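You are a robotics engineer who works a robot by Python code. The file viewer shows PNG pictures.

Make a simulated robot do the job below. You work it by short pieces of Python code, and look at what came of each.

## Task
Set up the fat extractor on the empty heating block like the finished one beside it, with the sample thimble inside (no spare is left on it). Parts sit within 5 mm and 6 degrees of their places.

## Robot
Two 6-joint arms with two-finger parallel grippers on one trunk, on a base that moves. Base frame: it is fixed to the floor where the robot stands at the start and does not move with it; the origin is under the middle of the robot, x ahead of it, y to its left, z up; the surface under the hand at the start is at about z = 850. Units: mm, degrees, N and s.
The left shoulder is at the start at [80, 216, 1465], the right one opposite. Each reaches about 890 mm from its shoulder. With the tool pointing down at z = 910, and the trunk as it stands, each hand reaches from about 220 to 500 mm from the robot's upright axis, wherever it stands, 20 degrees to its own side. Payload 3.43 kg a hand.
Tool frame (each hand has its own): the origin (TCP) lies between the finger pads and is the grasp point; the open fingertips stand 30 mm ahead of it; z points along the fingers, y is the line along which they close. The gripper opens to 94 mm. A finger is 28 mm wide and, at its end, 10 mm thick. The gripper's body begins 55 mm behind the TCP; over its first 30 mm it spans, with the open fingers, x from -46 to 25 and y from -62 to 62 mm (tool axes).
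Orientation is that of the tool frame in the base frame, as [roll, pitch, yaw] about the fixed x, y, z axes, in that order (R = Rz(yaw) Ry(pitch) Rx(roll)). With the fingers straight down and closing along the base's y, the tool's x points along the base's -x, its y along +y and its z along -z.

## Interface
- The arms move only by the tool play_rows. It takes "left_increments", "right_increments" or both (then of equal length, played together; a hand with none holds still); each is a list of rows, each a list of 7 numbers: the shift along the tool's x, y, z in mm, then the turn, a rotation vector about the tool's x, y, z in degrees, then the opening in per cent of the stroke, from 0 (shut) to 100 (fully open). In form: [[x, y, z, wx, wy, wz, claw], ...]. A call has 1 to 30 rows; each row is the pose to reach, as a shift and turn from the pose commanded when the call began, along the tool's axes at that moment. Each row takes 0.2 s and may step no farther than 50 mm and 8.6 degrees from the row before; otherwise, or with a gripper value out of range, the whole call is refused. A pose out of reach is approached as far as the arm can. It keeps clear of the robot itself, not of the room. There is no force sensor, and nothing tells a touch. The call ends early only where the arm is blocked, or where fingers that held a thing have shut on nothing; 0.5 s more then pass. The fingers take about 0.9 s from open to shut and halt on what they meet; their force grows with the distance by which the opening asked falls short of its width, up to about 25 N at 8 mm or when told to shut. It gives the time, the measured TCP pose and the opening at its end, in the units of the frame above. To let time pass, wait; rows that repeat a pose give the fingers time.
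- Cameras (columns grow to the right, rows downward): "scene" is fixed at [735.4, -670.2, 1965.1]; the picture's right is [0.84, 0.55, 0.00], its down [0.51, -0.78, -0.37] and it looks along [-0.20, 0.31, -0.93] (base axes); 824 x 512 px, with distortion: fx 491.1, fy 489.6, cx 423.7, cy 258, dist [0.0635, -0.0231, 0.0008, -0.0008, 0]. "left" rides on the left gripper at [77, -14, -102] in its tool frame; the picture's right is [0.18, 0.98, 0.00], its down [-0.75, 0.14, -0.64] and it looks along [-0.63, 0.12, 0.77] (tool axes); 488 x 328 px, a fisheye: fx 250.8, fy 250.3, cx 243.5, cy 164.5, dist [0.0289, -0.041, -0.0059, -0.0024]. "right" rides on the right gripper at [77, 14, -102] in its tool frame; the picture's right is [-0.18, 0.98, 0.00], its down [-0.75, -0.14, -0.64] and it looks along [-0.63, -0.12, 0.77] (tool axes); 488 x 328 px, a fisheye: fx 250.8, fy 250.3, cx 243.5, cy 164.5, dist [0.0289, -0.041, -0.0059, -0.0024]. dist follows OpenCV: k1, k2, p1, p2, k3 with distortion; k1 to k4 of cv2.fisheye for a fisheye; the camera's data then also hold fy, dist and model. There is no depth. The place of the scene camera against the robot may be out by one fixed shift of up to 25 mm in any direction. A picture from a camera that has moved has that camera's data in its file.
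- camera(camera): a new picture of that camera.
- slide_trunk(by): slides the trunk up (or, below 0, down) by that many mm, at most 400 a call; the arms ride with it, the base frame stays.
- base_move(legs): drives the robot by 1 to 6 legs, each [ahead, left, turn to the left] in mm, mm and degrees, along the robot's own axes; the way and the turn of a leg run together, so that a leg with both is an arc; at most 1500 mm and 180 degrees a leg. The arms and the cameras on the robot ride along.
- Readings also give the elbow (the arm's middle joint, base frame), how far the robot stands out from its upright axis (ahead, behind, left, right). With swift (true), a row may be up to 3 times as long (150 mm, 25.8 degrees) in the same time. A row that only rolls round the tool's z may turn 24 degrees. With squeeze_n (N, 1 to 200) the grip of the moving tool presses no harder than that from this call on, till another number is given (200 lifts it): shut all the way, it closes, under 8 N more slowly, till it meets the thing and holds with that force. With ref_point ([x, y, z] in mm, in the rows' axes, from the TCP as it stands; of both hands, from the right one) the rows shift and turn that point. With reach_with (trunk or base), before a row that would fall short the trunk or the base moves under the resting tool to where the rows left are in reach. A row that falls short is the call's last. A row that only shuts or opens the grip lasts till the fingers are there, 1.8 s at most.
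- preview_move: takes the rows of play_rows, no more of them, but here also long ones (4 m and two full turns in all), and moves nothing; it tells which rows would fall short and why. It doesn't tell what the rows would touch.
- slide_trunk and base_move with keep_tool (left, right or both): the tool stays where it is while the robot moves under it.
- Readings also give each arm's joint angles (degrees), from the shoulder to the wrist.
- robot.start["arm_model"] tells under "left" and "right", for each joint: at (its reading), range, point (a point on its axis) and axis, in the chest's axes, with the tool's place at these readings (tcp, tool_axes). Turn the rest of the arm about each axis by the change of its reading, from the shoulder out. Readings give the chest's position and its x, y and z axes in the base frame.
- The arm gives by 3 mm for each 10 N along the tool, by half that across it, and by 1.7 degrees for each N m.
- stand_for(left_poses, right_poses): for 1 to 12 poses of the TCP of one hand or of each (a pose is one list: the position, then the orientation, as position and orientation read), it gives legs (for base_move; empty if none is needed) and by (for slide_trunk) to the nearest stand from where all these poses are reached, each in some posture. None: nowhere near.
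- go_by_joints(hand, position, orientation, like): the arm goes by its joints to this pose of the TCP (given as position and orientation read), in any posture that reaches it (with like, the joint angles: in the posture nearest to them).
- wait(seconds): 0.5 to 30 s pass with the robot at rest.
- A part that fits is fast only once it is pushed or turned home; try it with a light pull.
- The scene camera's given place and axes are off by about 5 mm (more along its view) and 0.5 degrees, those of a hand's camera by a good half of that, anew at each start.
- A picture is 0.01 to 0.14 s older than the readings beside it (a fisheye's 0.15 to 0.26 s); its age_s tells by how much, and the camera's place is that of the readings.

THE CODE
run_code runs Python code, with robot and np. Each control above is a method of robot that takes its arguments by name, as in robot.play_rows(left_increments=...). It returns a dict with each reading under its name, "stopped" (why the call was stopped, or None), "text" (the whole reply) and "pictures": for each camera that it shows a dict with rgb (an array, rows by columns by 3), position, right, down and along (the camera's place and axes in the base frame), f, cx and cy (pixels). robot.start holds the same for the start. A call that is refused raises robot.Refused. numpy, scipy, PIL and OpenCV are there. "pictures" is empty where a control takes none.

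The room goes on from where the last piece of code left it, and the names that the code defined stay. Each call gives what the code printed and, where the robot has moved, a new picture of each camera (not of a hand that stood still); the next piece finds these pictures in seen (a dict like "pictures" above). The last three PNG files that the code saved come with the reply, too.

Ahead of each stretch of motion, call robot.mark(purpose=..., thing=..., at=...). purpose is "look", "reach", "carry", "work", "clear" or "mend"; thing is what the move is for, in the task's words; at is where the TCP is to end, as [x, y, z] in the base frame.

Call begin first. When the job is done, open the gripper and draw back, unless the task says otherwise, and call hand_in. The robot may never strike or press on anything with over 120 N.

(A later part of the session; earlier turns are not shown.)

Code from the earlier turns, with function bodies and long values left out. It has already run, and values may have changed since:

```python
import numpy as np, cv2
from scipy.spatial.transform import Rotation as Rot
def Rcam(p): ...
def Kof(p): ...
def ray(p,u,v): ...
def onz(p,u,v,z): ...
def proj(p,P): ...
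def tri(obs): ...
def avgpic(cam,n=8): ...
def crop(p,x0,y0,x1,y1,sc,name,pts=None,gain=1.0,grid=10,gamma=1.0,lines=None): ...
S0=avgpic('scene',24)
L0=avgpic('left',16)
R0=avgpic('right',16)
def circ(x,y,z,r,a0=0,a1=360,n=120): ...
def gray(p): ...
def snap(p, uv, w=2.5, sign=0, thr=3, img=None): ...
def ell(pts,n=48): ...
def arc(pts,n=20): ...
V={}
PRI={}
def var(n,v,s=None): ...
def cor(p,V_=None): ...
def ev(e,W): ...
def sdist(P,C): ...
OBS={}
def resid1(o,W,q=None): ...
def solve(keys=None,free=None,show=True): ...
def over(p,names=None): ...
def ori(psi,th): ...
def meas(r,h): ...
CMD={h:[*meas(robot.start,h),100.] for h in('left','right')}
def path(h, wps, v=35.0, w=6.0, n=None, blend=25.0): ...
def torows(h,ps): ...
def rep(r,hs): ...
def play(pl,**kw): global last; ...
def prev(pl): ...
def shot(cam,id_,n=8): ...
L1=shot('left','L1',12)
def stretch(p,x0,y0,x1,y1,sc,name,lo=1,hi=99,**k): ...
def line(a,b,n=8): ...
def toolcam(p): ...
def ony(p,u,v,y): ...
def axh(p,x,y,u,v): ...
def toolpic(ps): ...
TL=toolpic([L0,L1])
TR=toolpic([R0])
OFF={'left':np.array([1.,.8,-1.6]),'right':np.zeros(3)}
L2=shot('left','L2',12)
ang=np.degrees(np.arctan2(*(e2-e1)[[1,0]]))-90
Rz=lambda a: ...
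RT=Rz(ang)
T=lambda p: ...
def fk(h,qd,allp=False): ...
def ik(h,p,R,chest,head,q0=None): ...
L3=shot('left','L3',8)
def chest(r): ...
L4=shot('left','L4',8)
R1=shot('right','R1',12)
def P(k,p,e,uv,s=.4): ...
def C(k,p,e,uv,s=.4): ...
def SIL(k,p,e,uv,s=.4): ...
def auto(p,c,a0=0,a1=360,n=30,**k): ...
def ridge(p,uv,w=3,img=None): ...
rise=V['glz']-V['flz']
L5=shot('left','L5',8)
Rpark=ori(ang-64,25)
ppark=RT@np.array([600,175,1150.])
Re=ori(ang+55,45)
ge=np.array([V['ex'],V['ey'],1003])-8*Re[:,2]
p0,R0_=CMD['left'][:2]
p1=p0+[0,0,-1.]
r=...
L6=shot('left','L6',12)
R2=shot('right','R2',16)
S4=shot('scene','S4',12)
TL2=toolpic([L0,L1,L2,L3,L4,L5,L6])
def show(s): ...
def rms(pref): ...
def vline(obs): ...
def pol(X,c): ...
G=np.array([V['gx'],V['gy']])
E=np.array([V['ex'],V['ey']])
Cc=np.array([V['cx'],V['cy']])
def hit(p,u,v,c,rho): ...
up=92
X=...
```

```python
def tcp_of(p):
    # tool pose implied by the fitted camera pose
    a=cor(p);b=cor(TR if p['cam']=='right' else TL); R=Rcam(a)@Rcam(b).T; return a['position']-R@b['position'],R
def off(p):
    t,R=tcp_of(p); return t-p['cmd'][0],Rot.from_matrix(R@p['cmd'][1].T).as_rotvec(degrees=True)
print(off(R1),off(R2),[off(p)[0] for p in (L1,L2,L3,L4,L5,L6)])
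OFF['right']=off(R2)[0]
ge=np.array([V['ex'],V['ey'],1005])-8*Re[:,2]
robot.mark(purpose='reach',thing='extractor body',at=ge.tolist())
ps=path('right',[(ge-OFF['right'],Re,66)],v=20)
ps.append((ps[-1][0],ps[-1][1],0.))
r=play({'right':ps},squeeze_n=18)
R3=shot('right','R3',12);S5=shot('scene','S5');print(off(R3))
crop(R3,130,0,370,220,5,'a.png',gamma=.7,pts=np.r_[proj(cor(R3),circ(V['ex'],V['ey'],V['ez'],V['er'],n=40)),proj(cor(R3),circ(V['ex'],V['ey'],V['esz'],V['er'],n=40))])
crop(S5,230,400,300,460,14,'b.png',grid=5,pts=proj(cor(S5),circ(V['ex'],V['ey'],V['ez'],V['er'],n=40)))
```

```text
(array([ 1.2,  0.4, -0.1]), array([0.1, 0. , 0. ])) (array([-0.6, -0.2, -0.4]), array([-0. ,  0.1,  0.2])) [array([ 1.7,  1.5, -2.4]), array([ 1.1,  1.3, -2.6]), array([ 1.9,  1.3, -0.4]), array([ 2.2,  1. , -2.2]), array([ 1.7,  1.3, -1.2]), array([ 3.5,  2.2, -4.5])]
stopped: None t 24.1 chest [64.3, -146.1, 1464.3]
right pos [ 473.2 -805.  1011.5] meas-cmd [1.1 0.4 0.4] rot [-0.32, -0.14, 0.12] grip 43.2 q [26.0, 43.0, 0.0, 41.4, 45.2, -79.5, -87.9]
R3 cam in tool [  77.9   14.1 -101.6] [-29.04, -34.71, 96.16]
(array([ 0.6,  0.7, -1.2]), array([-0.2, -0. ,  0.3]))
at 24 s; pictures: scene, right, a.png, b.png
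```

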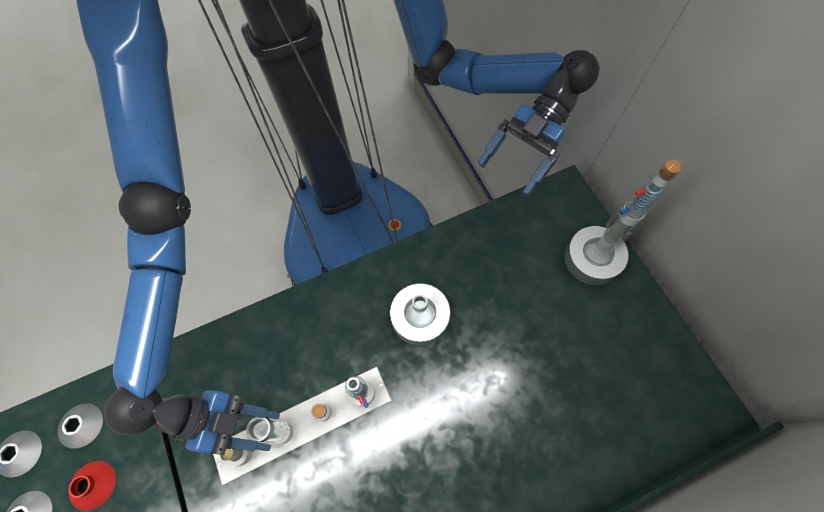

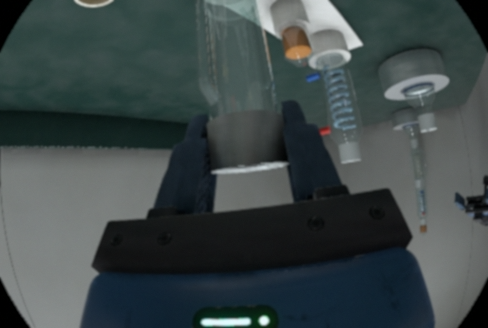

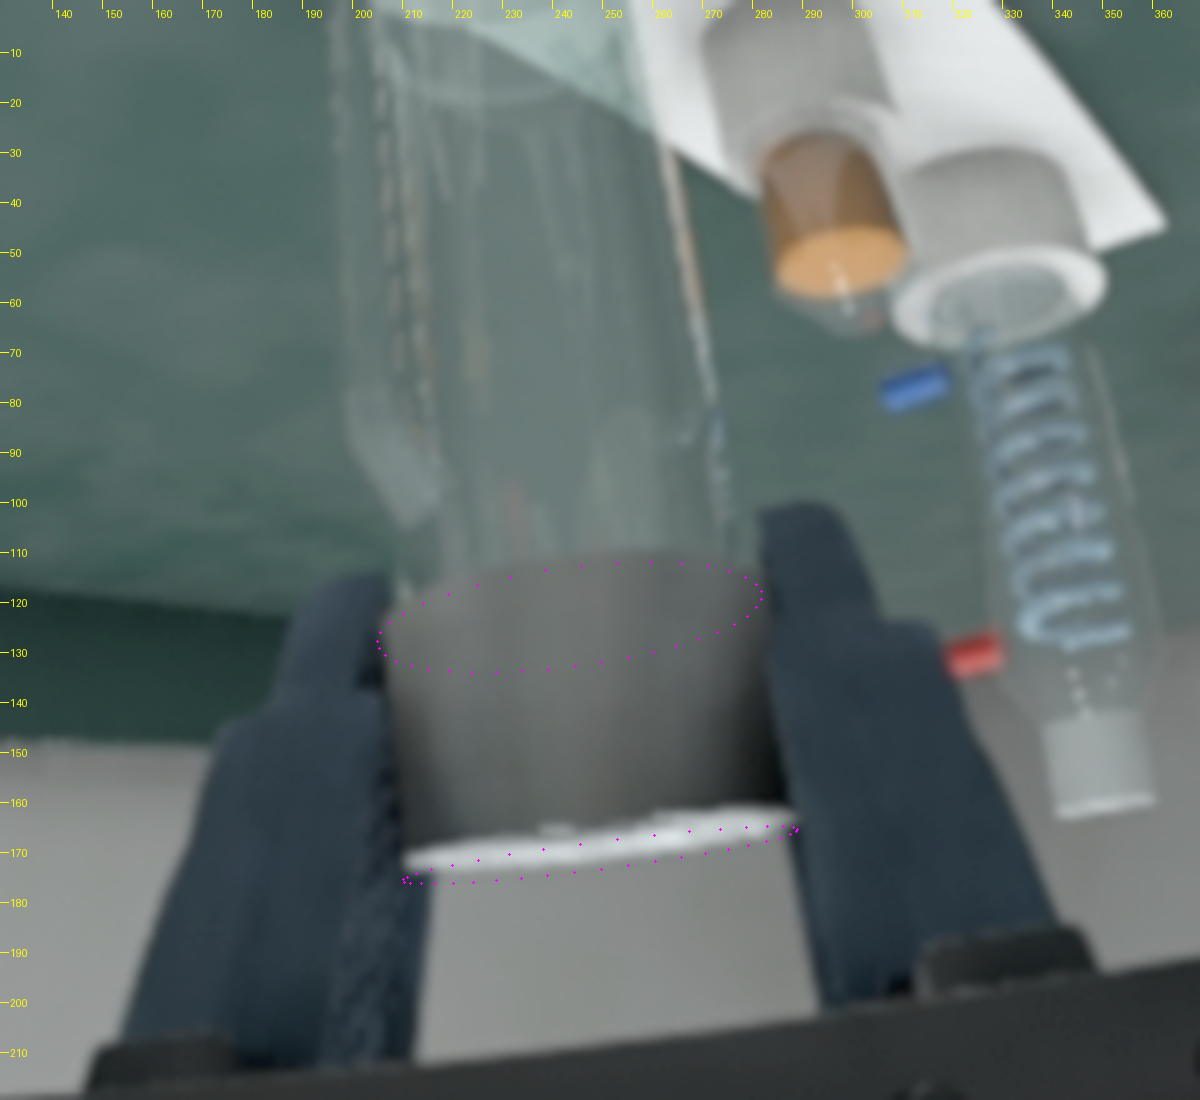

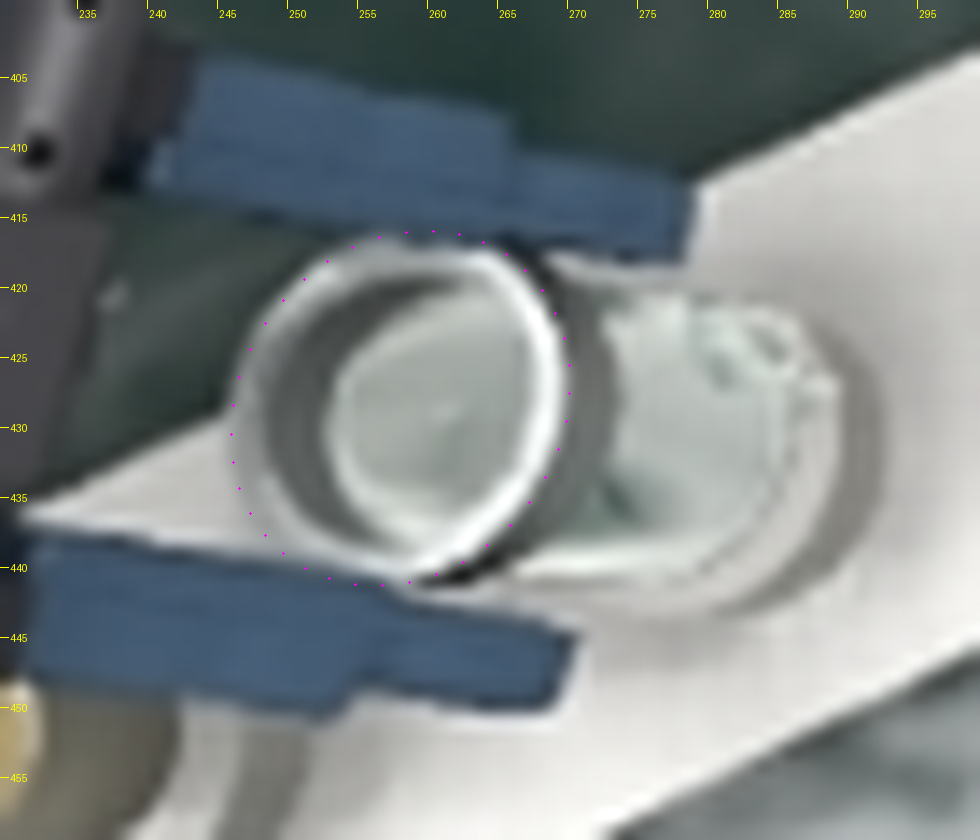

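```python
for k in list(PRI):
    if k[0] in'LR' and '_t' in k: PRI[k]=(0,.75)
_shot=shot
def shot(cam,id_,n=8):
    p=_shot(cam,id_,n)
    if cam!='scene':
        for i in range(3): PRI[f'{id_}_t{i}']=(0,.75)
    return p
P('R3B',R3,'Bx,By,rz',(363.3,44.8),.6);P('R3d',R3,'dx,dy,dz',(297.8,51.7),.4);P('R3c',R3,'cx,cy,cz',(350.7,160.7),.4)
C('R3bt',R3,'bx,by,bz,br',auto(R3,'bx,by,bz,br',110,350,30,sign=-1,w=3,thr=8),.4)
C('R3es',R3,'ex,ey,esz,er',snap(R3,arc([(215,118),(232,112.5),(250,109.7),(262,109.4),(272,110.7)]),w=2,thr=1),1.)
P('R3e',R3,'ex,ey,ez',(249.5,167.8),.8)
p0=CMD['right'][0].copy()
rel=Re.T@(np.array([V['ex'],V['ey'],1017.])-p0)   # rim centre in commanded tool frame
def at(tx_,ty_,z,hd_,th_=45,rel_=None):
    R=ori(ang+hd_,th_); return (RT@np.array([tx_,ty_,z])-R@(rel if rel_ is None else rel_),R,None)
Ft=T([V['F2x'],V['F2y'],0]);print(Ft)
wp=[(p0+[0,0,55],None,None),at(750,-385,1130,32),at(Ft[0],-200,1160,-15),at(Ft[0],Ft[1],1154,-42)]
ps=path('right',wp,v=24,w=5.5,blend=18);print(len(ps))
pv=prev({'right':ps});print(pv['text'])
if 'every row' in pv['text']:
    robot.mark(purpose='carry',thing='extractor body',at=at(Ft[0],Ft[1],1108,-42)[0].tolist())
    r=play({'right':ps})
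    R4=shot('right','R4',12);S6=shot('scene','S6',12);L7=avgpic('left',16);L7.update(cam='left',id='L6',**{k:L6[k] for k in('position','right','down','along')})
    print(off(R4))
    crop(np.hstack([R3['rgb'][:,150:350],R4['rgb'][:,150:350]]),0,0,400,220,4,'a.png',gamma=.8,grid=20)
    F=(V['F2x'],V['F2y'])
    crop(L7,190,0,280,140,9,'b.png',grid=10,pts=np.r_[proj(cor(L7),circ(*F,1154,21.2,n=20)),proj(cor(L7),circ(*F,992,10.5,n=16)),proj(cor(L7),circ(*F,975.5,16.3,n=16))])
    crop(S6,385,240,455,330,12,'c.png',grid=5,pts=proj(cor(S6),circ(*F,1154,21.2,n=30)))
```

```text
[722.8 -75.4   0. ]
27
every row is in reach
stopped: None t 30.5 chest [64.6, -146.1, 1464.3]
right pos [ 578.2 -432.3 1148.7] meas-cmd [-0.4  0.6  0.6] rot [-0.02, 0.07, 0.11] grip 42.0 q [-39.6, 31.9, 0.0, 86.3, -46.2, -104.0, 64.0]
R4 cam in tool [  76.9   13.7 -100.5] [-28.98, -34.83, 96.04]
(array([-0.1, -0.5, -1. ]), array([0. , 0.1, 0.2]))
at 31 s; pictures: scene, right, a.png, b.png, c.png
```

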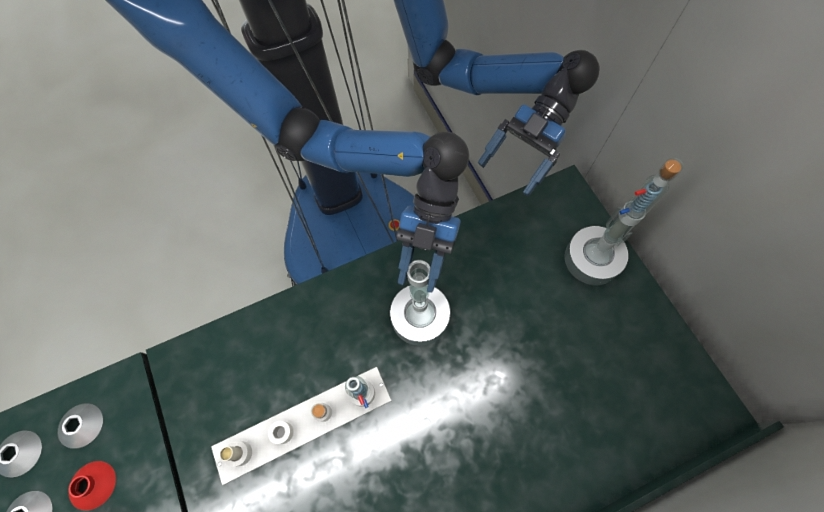

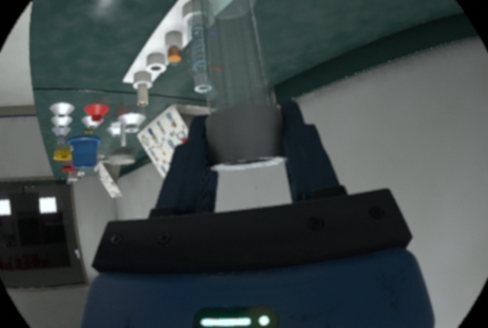

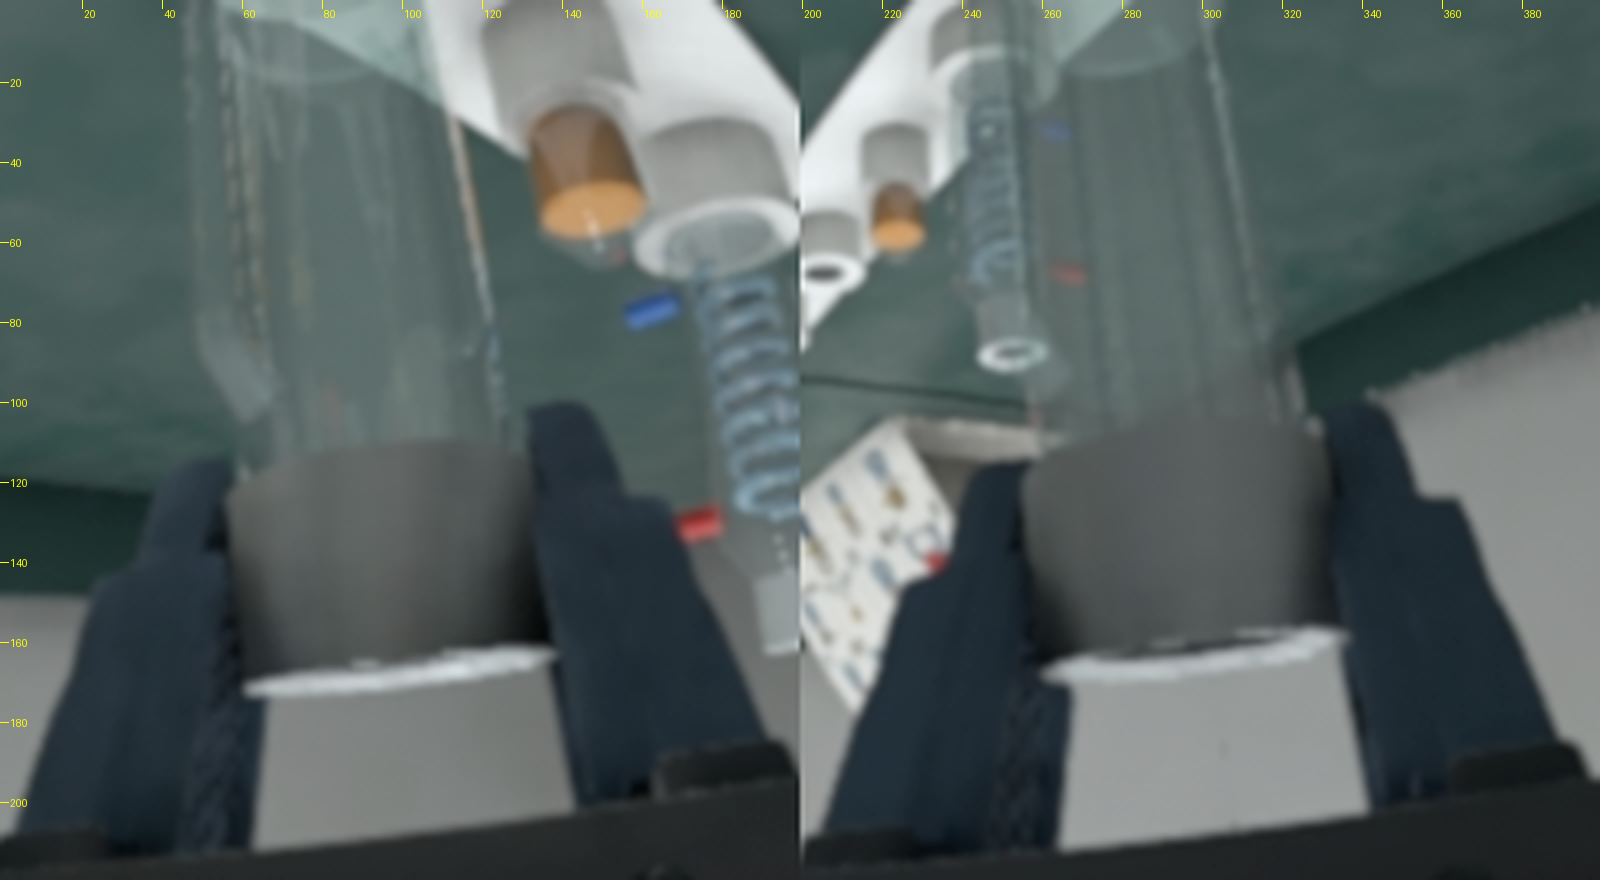

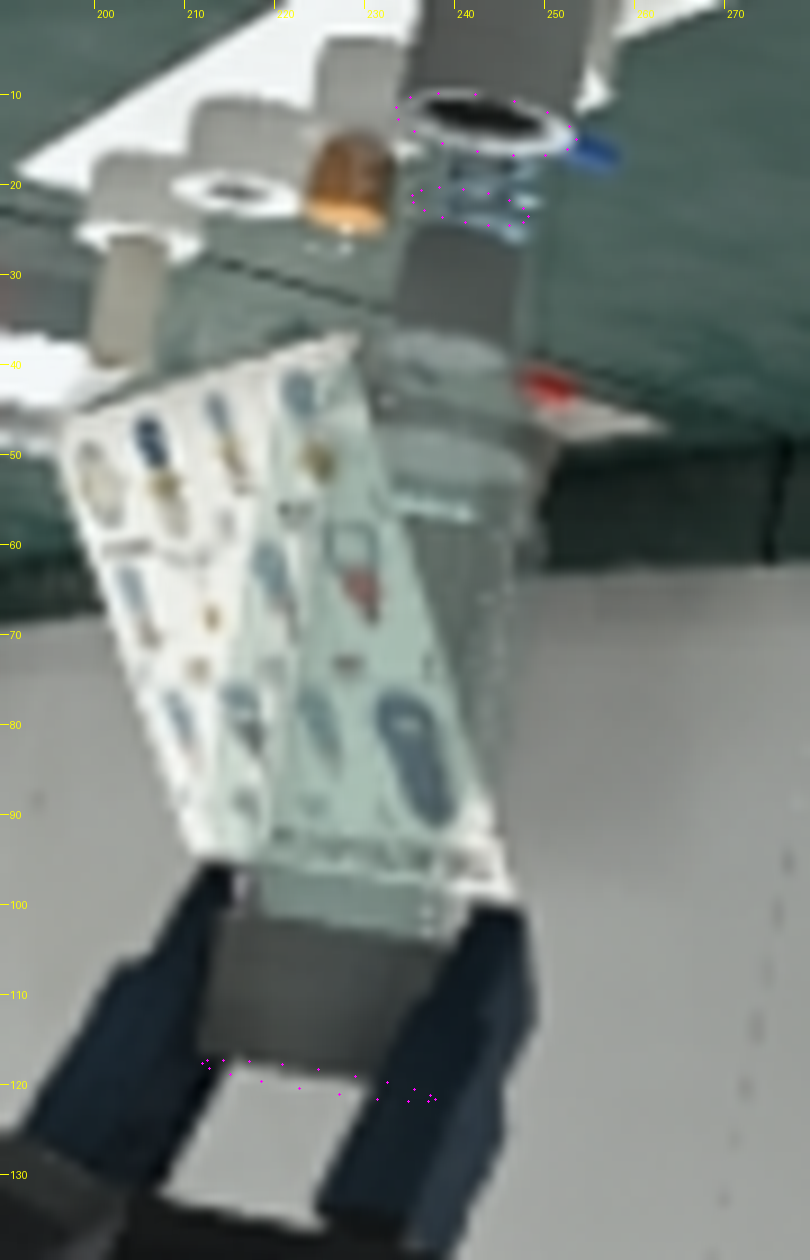

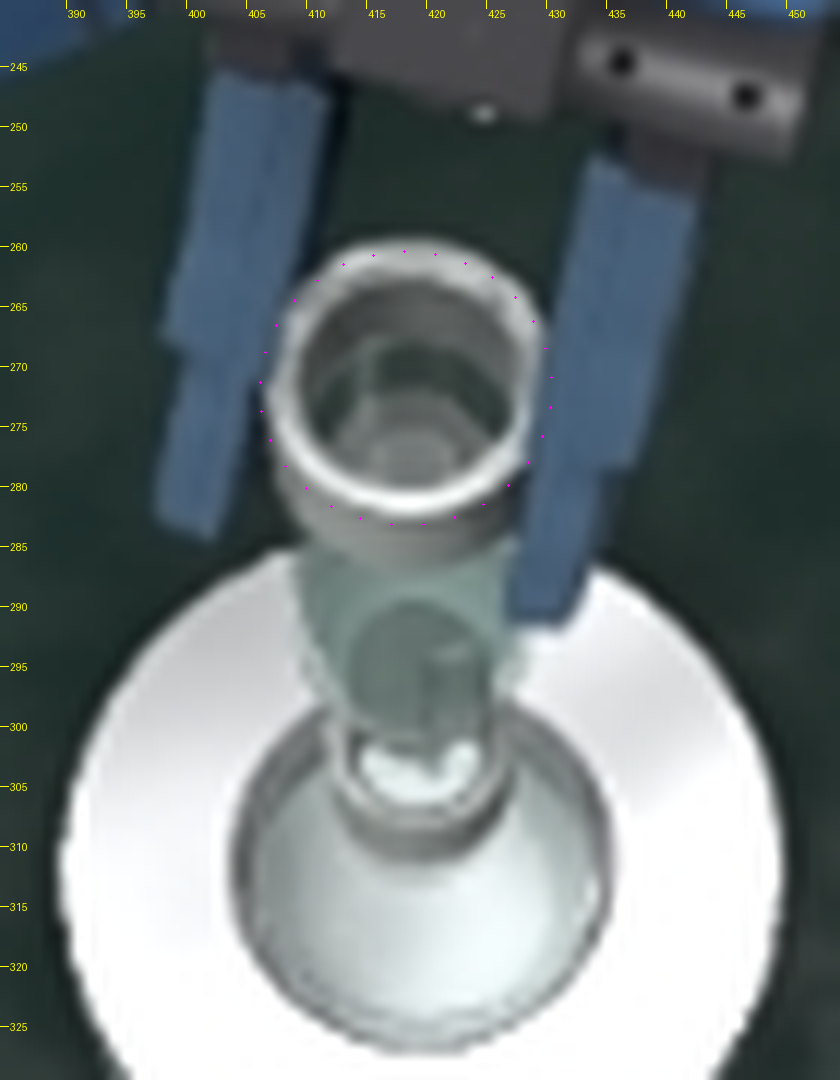

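```python
R4['rgb']=avgpic('right',40)['rgb'];L7['rgb']=avgpic('left',40)['rgb'];S6['rgb']=avgpic('scene',30)['rgb']
stretch(np.hstack([R3['rgb'][:,185:285],R4['rgb'][:,185:285]]).view() if False else {'rgb':np.hstack([R3['rgb'][:,185:285],R4['rgb'][:,185:285]])},0,0,200,125,8,'a.png',lo=8,hi=85,grid=10)
d=(L7['rgb'].astype(float)+5)/(L6['rgb'].astype(float)+5); d/=np.median(d[0:60,270:330],axis=(0,1))
crop(np.hstack([np.clip(128+np.log(d)*350,0,255)[:,205:265],L7['rgb'][:,205:265]]),0,0,120,110,12,'b.png',grid=5)
stretch(S6,402,255,436,315,20,'c.png',grid=5,lo=5,hi=80)
```

```text
at 31 s; pictures: a.png, b.png, c.png
```

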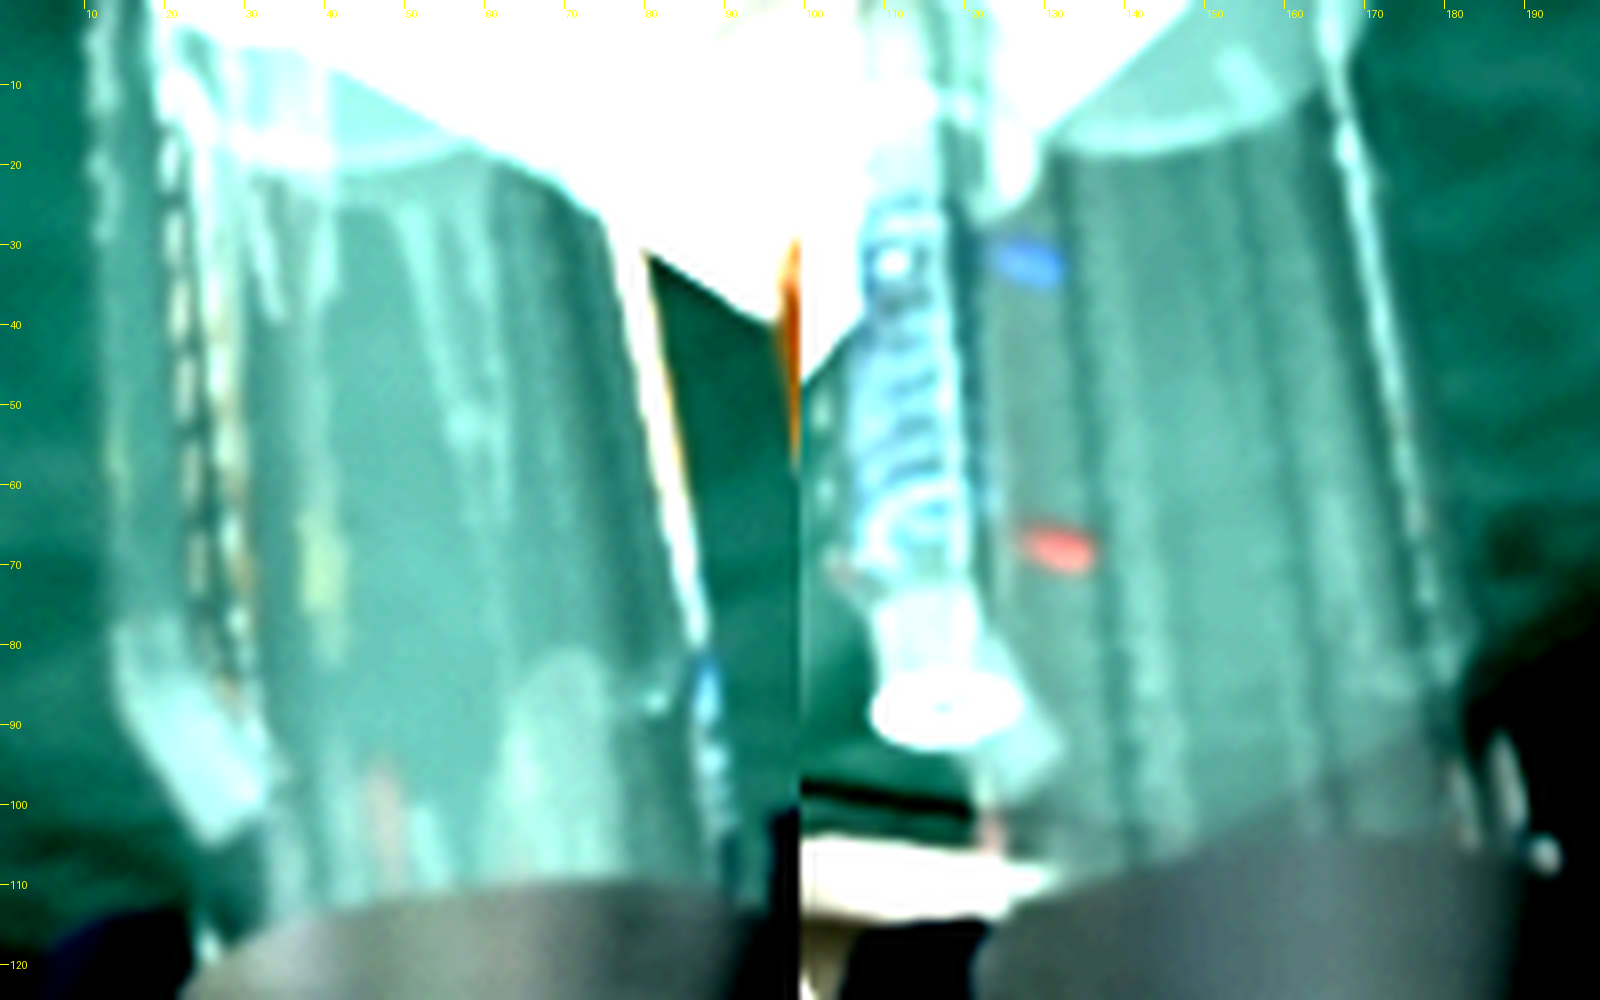

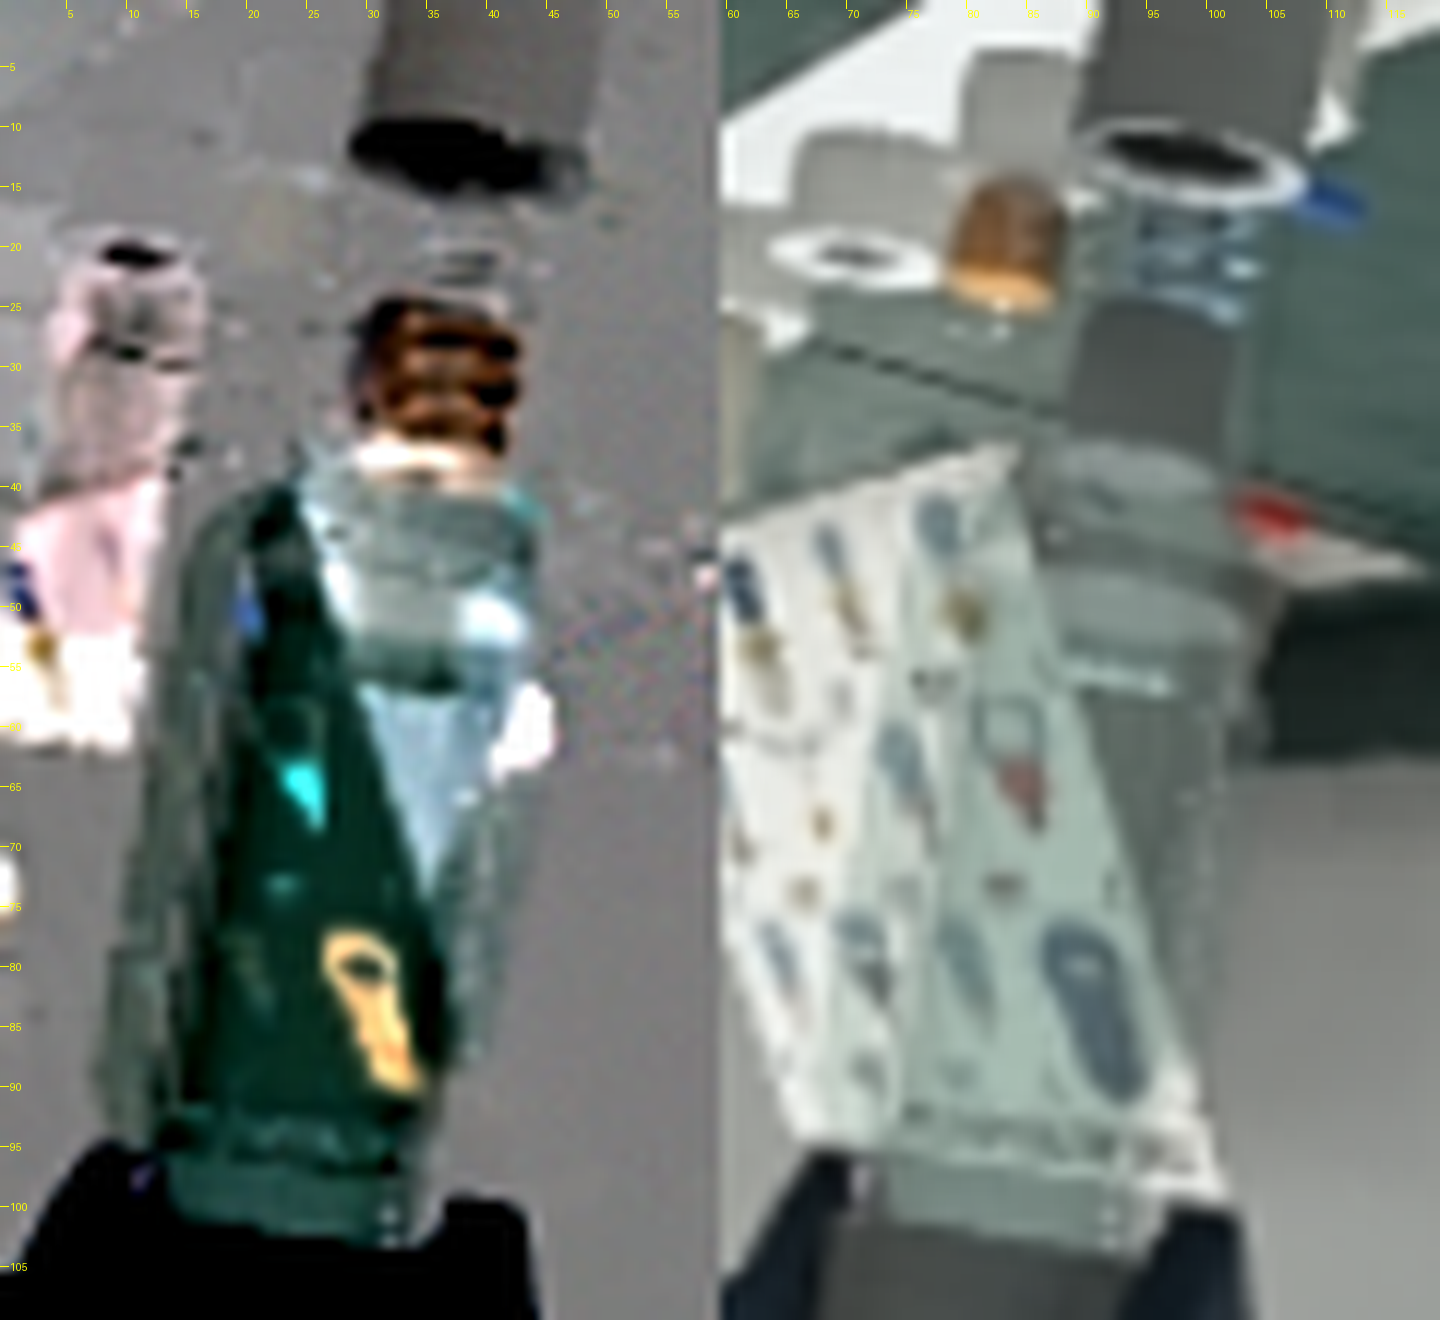

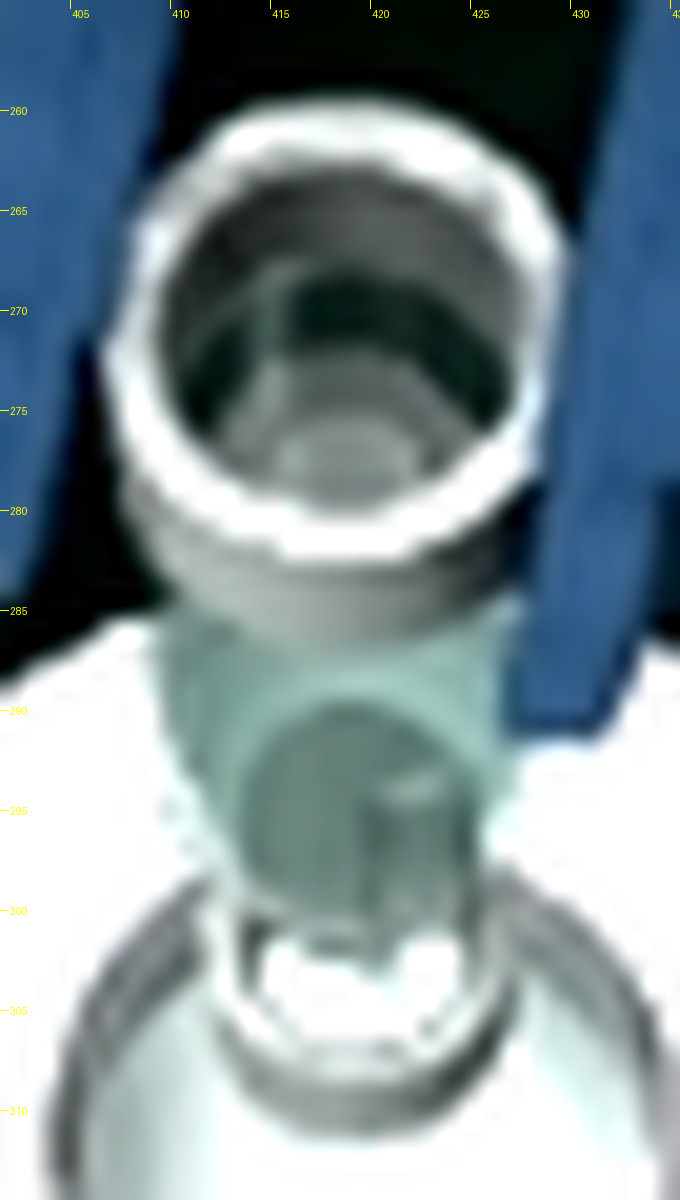

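```python
for n,v in dict(px=580,py=-438,pz=1020,pr=11.5,pbz=1000,qx=579,qy=-436,qz=1151).items(): var(n,v)
C('S6p',S6,'px,py,pz,pr',snap(S6,arc([(413.8,297.5),(413.6,294),(415.5,291),(419,289.5),(422.5,290.8),(424.6,294)],16),sign=1,w=1.2,thr=2),.3)
P('L7p',L7,'px,py,pz',(239.4,38.6),.4)
SIL('L7ps',L7,'px,py,pr',[(233.9,29),(233.4,32),(247.4,30),(246.7,34)],.4)
C('L7pb',L7,'px,py,pbz,pr-2',[(238,24.4),(241,24.5),(244,25.3)],.4)
C('S6q',S6,'qx,qy,qz,er',np.r_[snap(S6,arc([(411,262.3),(415,259.7),(419,259.3),(424,260.4),(428,263.7)],12),sign=-1,w=1.2),snap(S6,arc([(408.5,277),(413,281),(418,282.4),(423,281.5),(426.5,279.3)],12),sign=-1,w=1.2)],.3)
C('S6qs',S6,'qx,qy,qz-26,er',snap(S6,arc([(411,284.3),(415,286.3),(419,286.9),(424,286)],10),sign=1,w=1.2,thr=1),.8)
P('R4q',R4,'qx,qy,qz',(248.5,163.6),.6);P('R4d',R4,'dx,dy,dz',(174,57.7),.5);P('R4c',R4,'cx,cy,cz',(202.7,87.8),.5)
C('R4qs',R4,'qx,qy,qz-26,er',[(212,113),(225,108.3),(240,105),(260,103.5)],1)
C('L7qs',L7,'qx,qy,qz-26,er',snap(L7,line((220,101.4),(234,103.6)),w=1.5),.4)
SIL('L7q',L7,'qx,qy,er',[(213.3,104),(211.8,113)],.6)
solve(show=False);show('F2x F2y Fz px py pz pr pbz qx qy qz er fri ex ey ez');rms(('R3','R4','L7','S6'))
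print('F',T([V['F2x'],V['F2y'],V['Fz']]),'plug',T([V['px'],V['py'],V['pz']]),'rim',T([V['qx'],V['qy'],V['qz']]))
print('siphon',pol(onz(cor(S6),421.8,293.7,V['qz']-55),np.array([.6*V['qx']+.4*V['px'],.6*V['qy']+.4*V['py']])))
```

```text
{'F2x': 580.3, 'F2y': -438.0, 'Fz': 975.4, 'px': 580.8, 'py': -438.8, 'pz': 1019.8, 'pr': 11.4, 'pbz': 993.2, 'qx': 579.4, 'qy': -436.5, 'qz': 1151.8, 'er': 21.2, 'fri': 11.6, 'ex': 477.0, 'ey': -803.0, 'ez': 1017.0}
{'R3B': 0.5, 'R3d': 0.3, 'R3c': 0.3, 'R3bt': 0.1, 'R3es': 0.2, 'R3e': 0.5, 'S6p': 0.8, 'L7p': 0.5, 'L7ps': 1.0, 'L7pb': 0.7, 'S6q': 0.3, 'S6qs': 0.2, 'R4q': 0.4, 'R4d': 0.6, 'R4c': 0.4, 'R4qs': 0.3, 'L7qs': 0.3, 'L7q': 0.1}
F [723.1 -75.5 975.4] plug [ 724.   -76.  1019.8] rim [ 721.5  -74.8 1151.8]
siphon (23.9, -12.2)
at 31 s; pictures: none, as the robot has not moved
```

```python
def aligned(h,top,bot,target,k=1.):
    a=np.array(top)-bot;a/=np.linalg.norm(a); dR=Rot.from_rotvec(k*np.cross(a,[0,0,1.])).as_matrix()
    return np.array(target)+dR@(CMD[h][0]-bot),dR@CMD[h][1]
g=lambda s:np.array([V[k] for k in s.split()])
pa,Ra=aligned('right',g('qx qy qz'),g('px py pz'),g('F2x F2y Fz'),.9)
robot.mark(purpose='carry',thing='extractor body',at=pa.tolist())
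r=play({'right':path('right',[(pa+[0,0,33],Ra,0),(pa+[0,0,-1.5],Ra,0)],v=6,blend=4)})
R5=shot('right','R5',12);S7=shot('scene','S7',12)
def lshot(n=16):
    p=avgpic('left',n);p.update(cam='left',id='L6',**{k:L6[k] for k in('position','right','down','along')});return p
L8=lshot();print(off(R5));F=(V['F2x'],V['F2y'])
crop(np.hstack([R4['rgb'][:,150:350],R5['rgb'][:,150:350]]),0,0,400,220,4,'a.png',gamma=.8,grid=20)
crop(L8,190,0,280,120,9,'b.png',grid=10,pts=np.r_[proj(cor(L8),circ(*F,1107.4,21.2,n=20)),proj(cor(L8),circ(*F,1081.4,21.2,n=20)),proj(cor(L8),circ(*F,975.5,16.3,n=16))])
crop(S7,385,255,455,345,12,'c.png',grid=5,pts=proj(cor(S7),circ(*F,1107.4,21.2,n=30)))
```

```text
stopped: None t 32.9 chest [64.2, -146.1, 1464.3]
right pos [ 580.7 -433.8 1104.1] meas-cmd [1.3 0.3 1.8] rot [-0.22, -0.07, 0.2] grip 42.0 q [-39.2, 30.1, 0.0, 81.3, -44.3, -99.6, 68.6]
R5 cam in tool [  77.1   13.2 -101. ] [-28.82, -34.91, 96.07]
(array([ 0.7, -0.6,  0.3]), array([-0.1,  0. ,  0.2]))
at 33 s; pictures: scene, right, a.png, b.png, c.png
```

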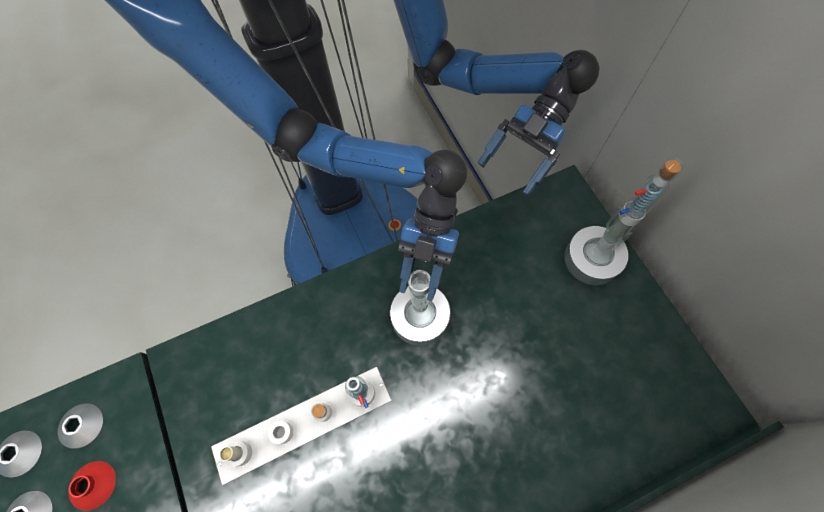

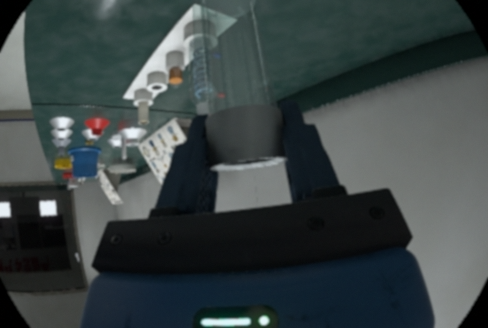

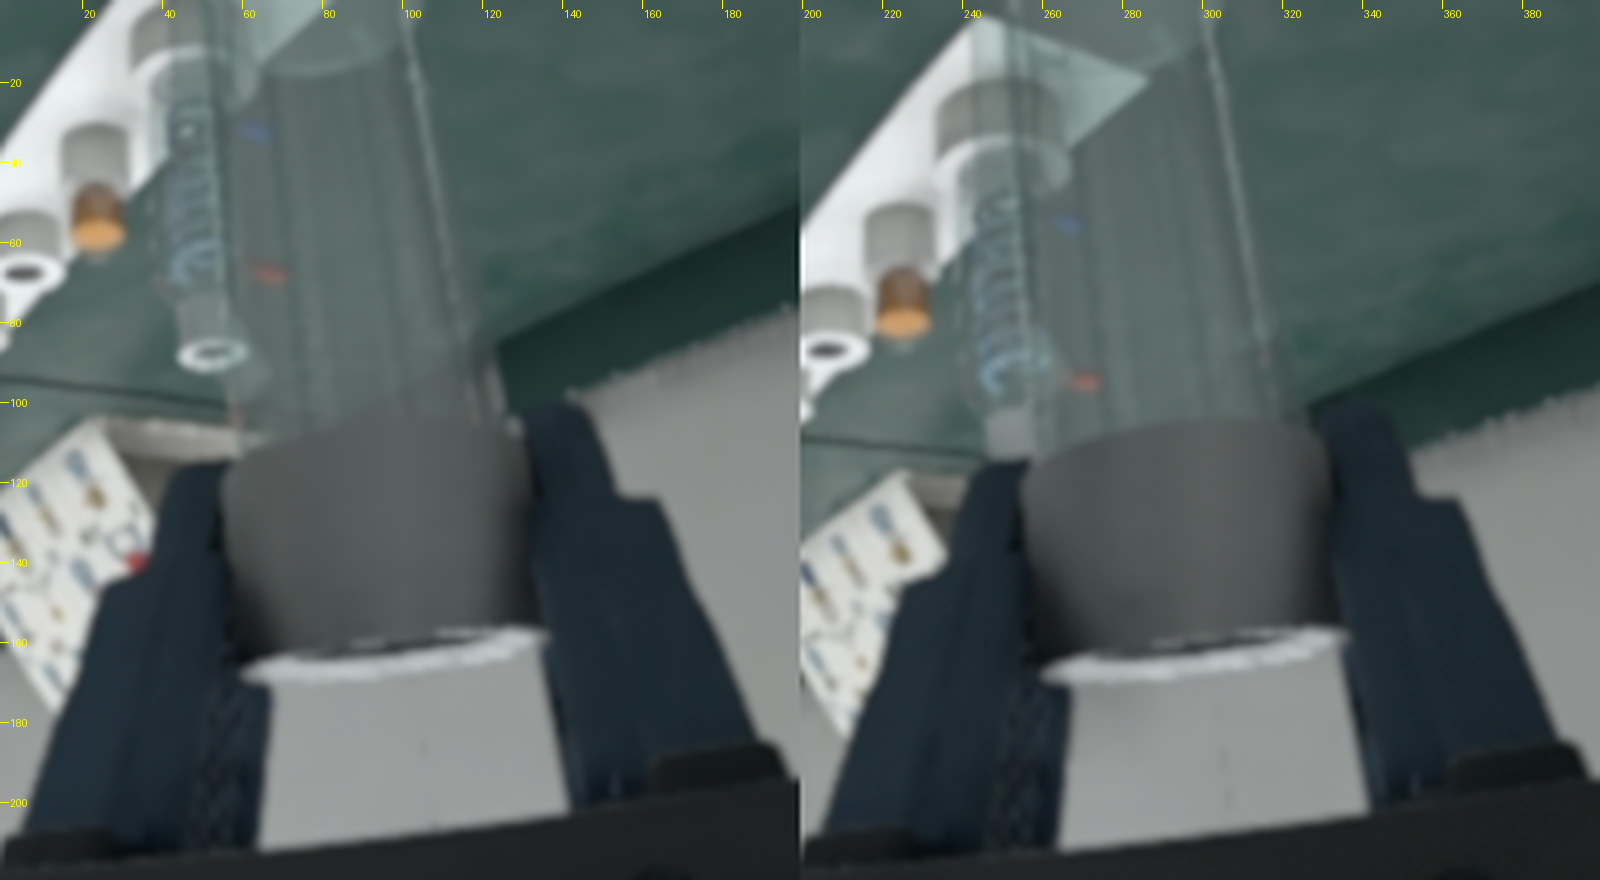

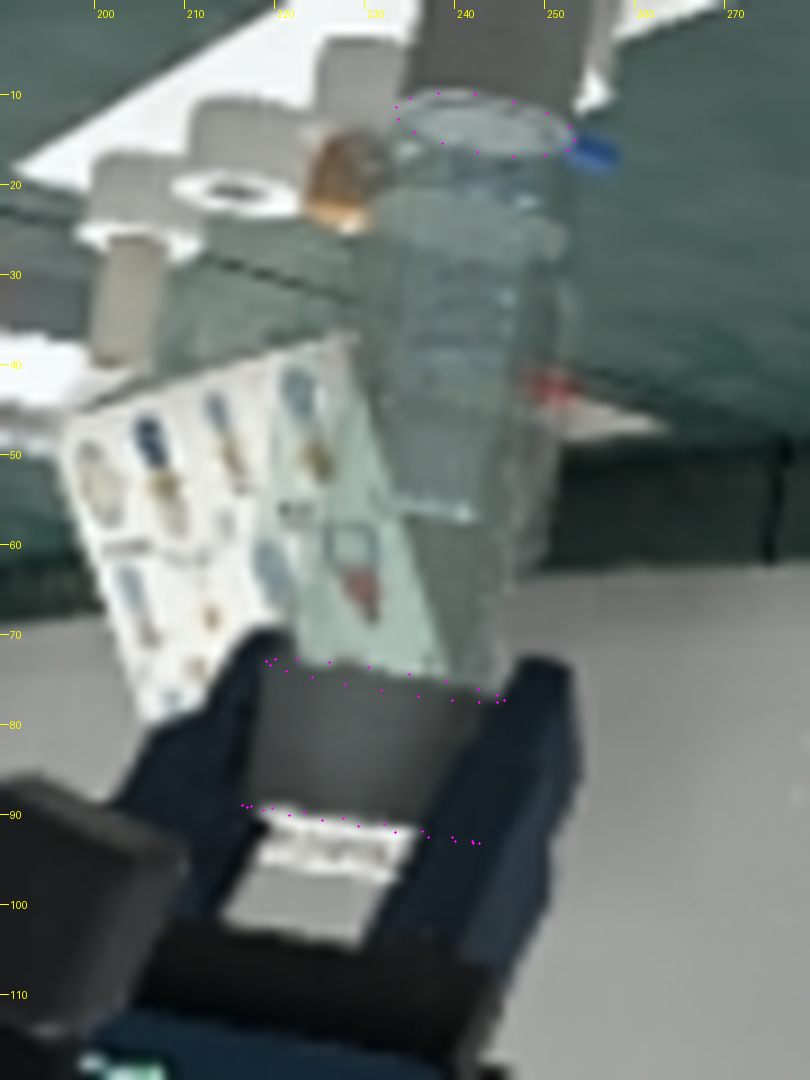

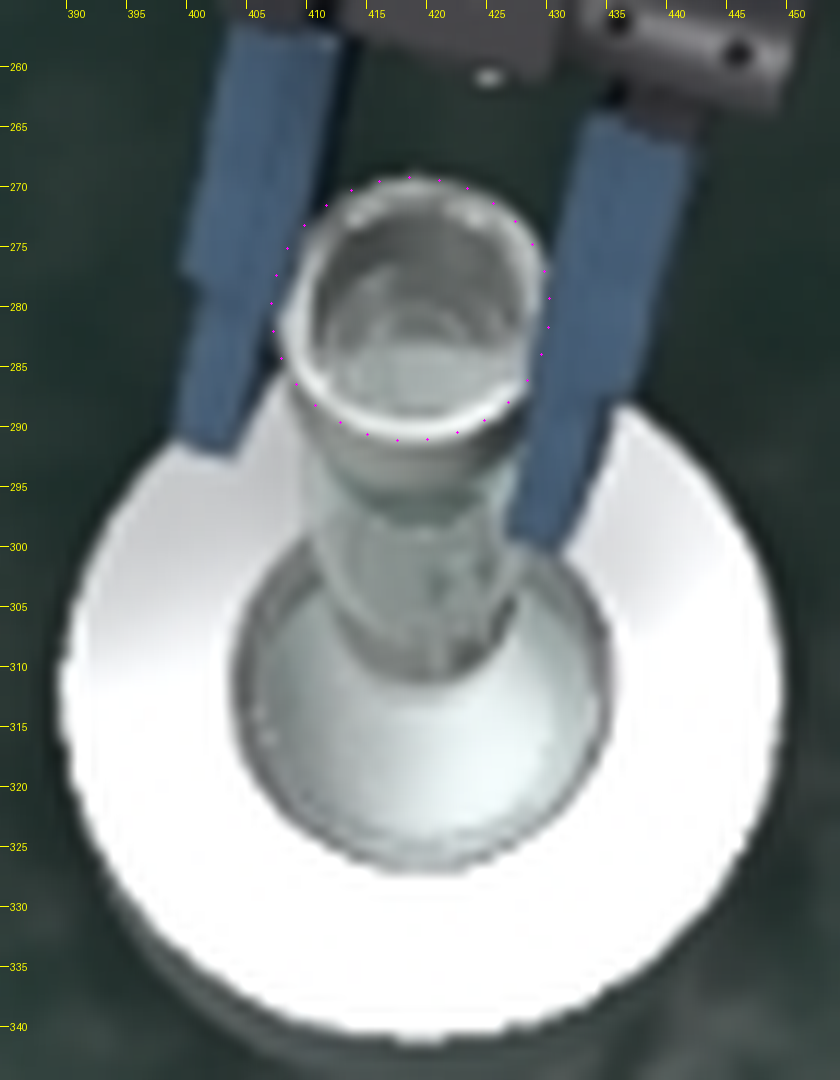

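```python
p0,R0_=CMD['right'][:2]
robot.mark(purpose='clear',thing='extractor body',at=(p0-85*R0_[:,2]).tolist())
r=play({'right':[(p0,R0_,72.)]})
Rt=ori(ang-15,45); corner=np.array([13.2,0,29.7]); gt=np.array([V['tx'],V['ty'],V['tz']-12.5])-Rt@corner
if r['right_grip_width']>58:
    ps=path('right',[(p0-90*R0_[:,2],None,72),(RT@np.array([680,-230,1160]),ori(ang-28,45),62),(gt-45*Rt[:,2],Rt,52)],v=34,blend=22)
    print(len(ps),prev({'right':ps})['text'])
    robot.mark(purpose='reach',thing='sample thimble',at=gt.tolist())
    r=play({'right':ps})
R6=shot('right','R6',16);S8=shot('scene','S8',20);L9=lshot();print(off(R6))
crop(R6,150,0,350,160,6,'a.png',gamma=.8,pts=proj(cor(R6),circ(V['tx'],V['ty'],V['tz'],12.5,n=30)))
crop(L9,190,0,280,120,9,'b.png',grid=10,pts=np.r_[proj(cor(L8),circ(*F,1107.4,21.2,n=20)),proj(cor(L8),circ(*F,1081.4,21.2,n=20)),proj(cor(L8),circ(*F,975.5,16.3,n=16))])
crop(S8,385,255,455,345,12,'c.png',grid=5,pts=proj(cor(S7),circ(*F,1107.4,21.2,n=30)))
```

```text
stopped: None t 33.7 chest [64.7, -146.2, 1464.2]
right pos [ 580.9 -433.6 1101.6] meas-cmd [ 1.5  0.5 -0.7] rot [-0.22, -0.07, 0.2] grip 68.1 q [-39.2, 30.1, 0.0, 81.1, -44.3, -99.4, 68.8]
25 every row is in reach
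stopped: None t 39.2 chest [64.4, -146.2, 1464.3]
right pos [ 401.3 -850.9  986.4] meas-cmd [ 0.9 -2.   2.6] rot [0.1, -0.1, -0.18] grip 50.9 q [22.2, 17.8, 0.0, 78.6, 6.3, -51.8, -8.7]
R6 cam in tool [  78.1   15.8 -101.5] [-29.02, -34.94, 96.09]
(array([ 2. , -0.5,  1. ]), array([ 0.1, -0.1, -0.1]))
at 39 s; pictures: scene, right, a.png, b.png, c.png
```

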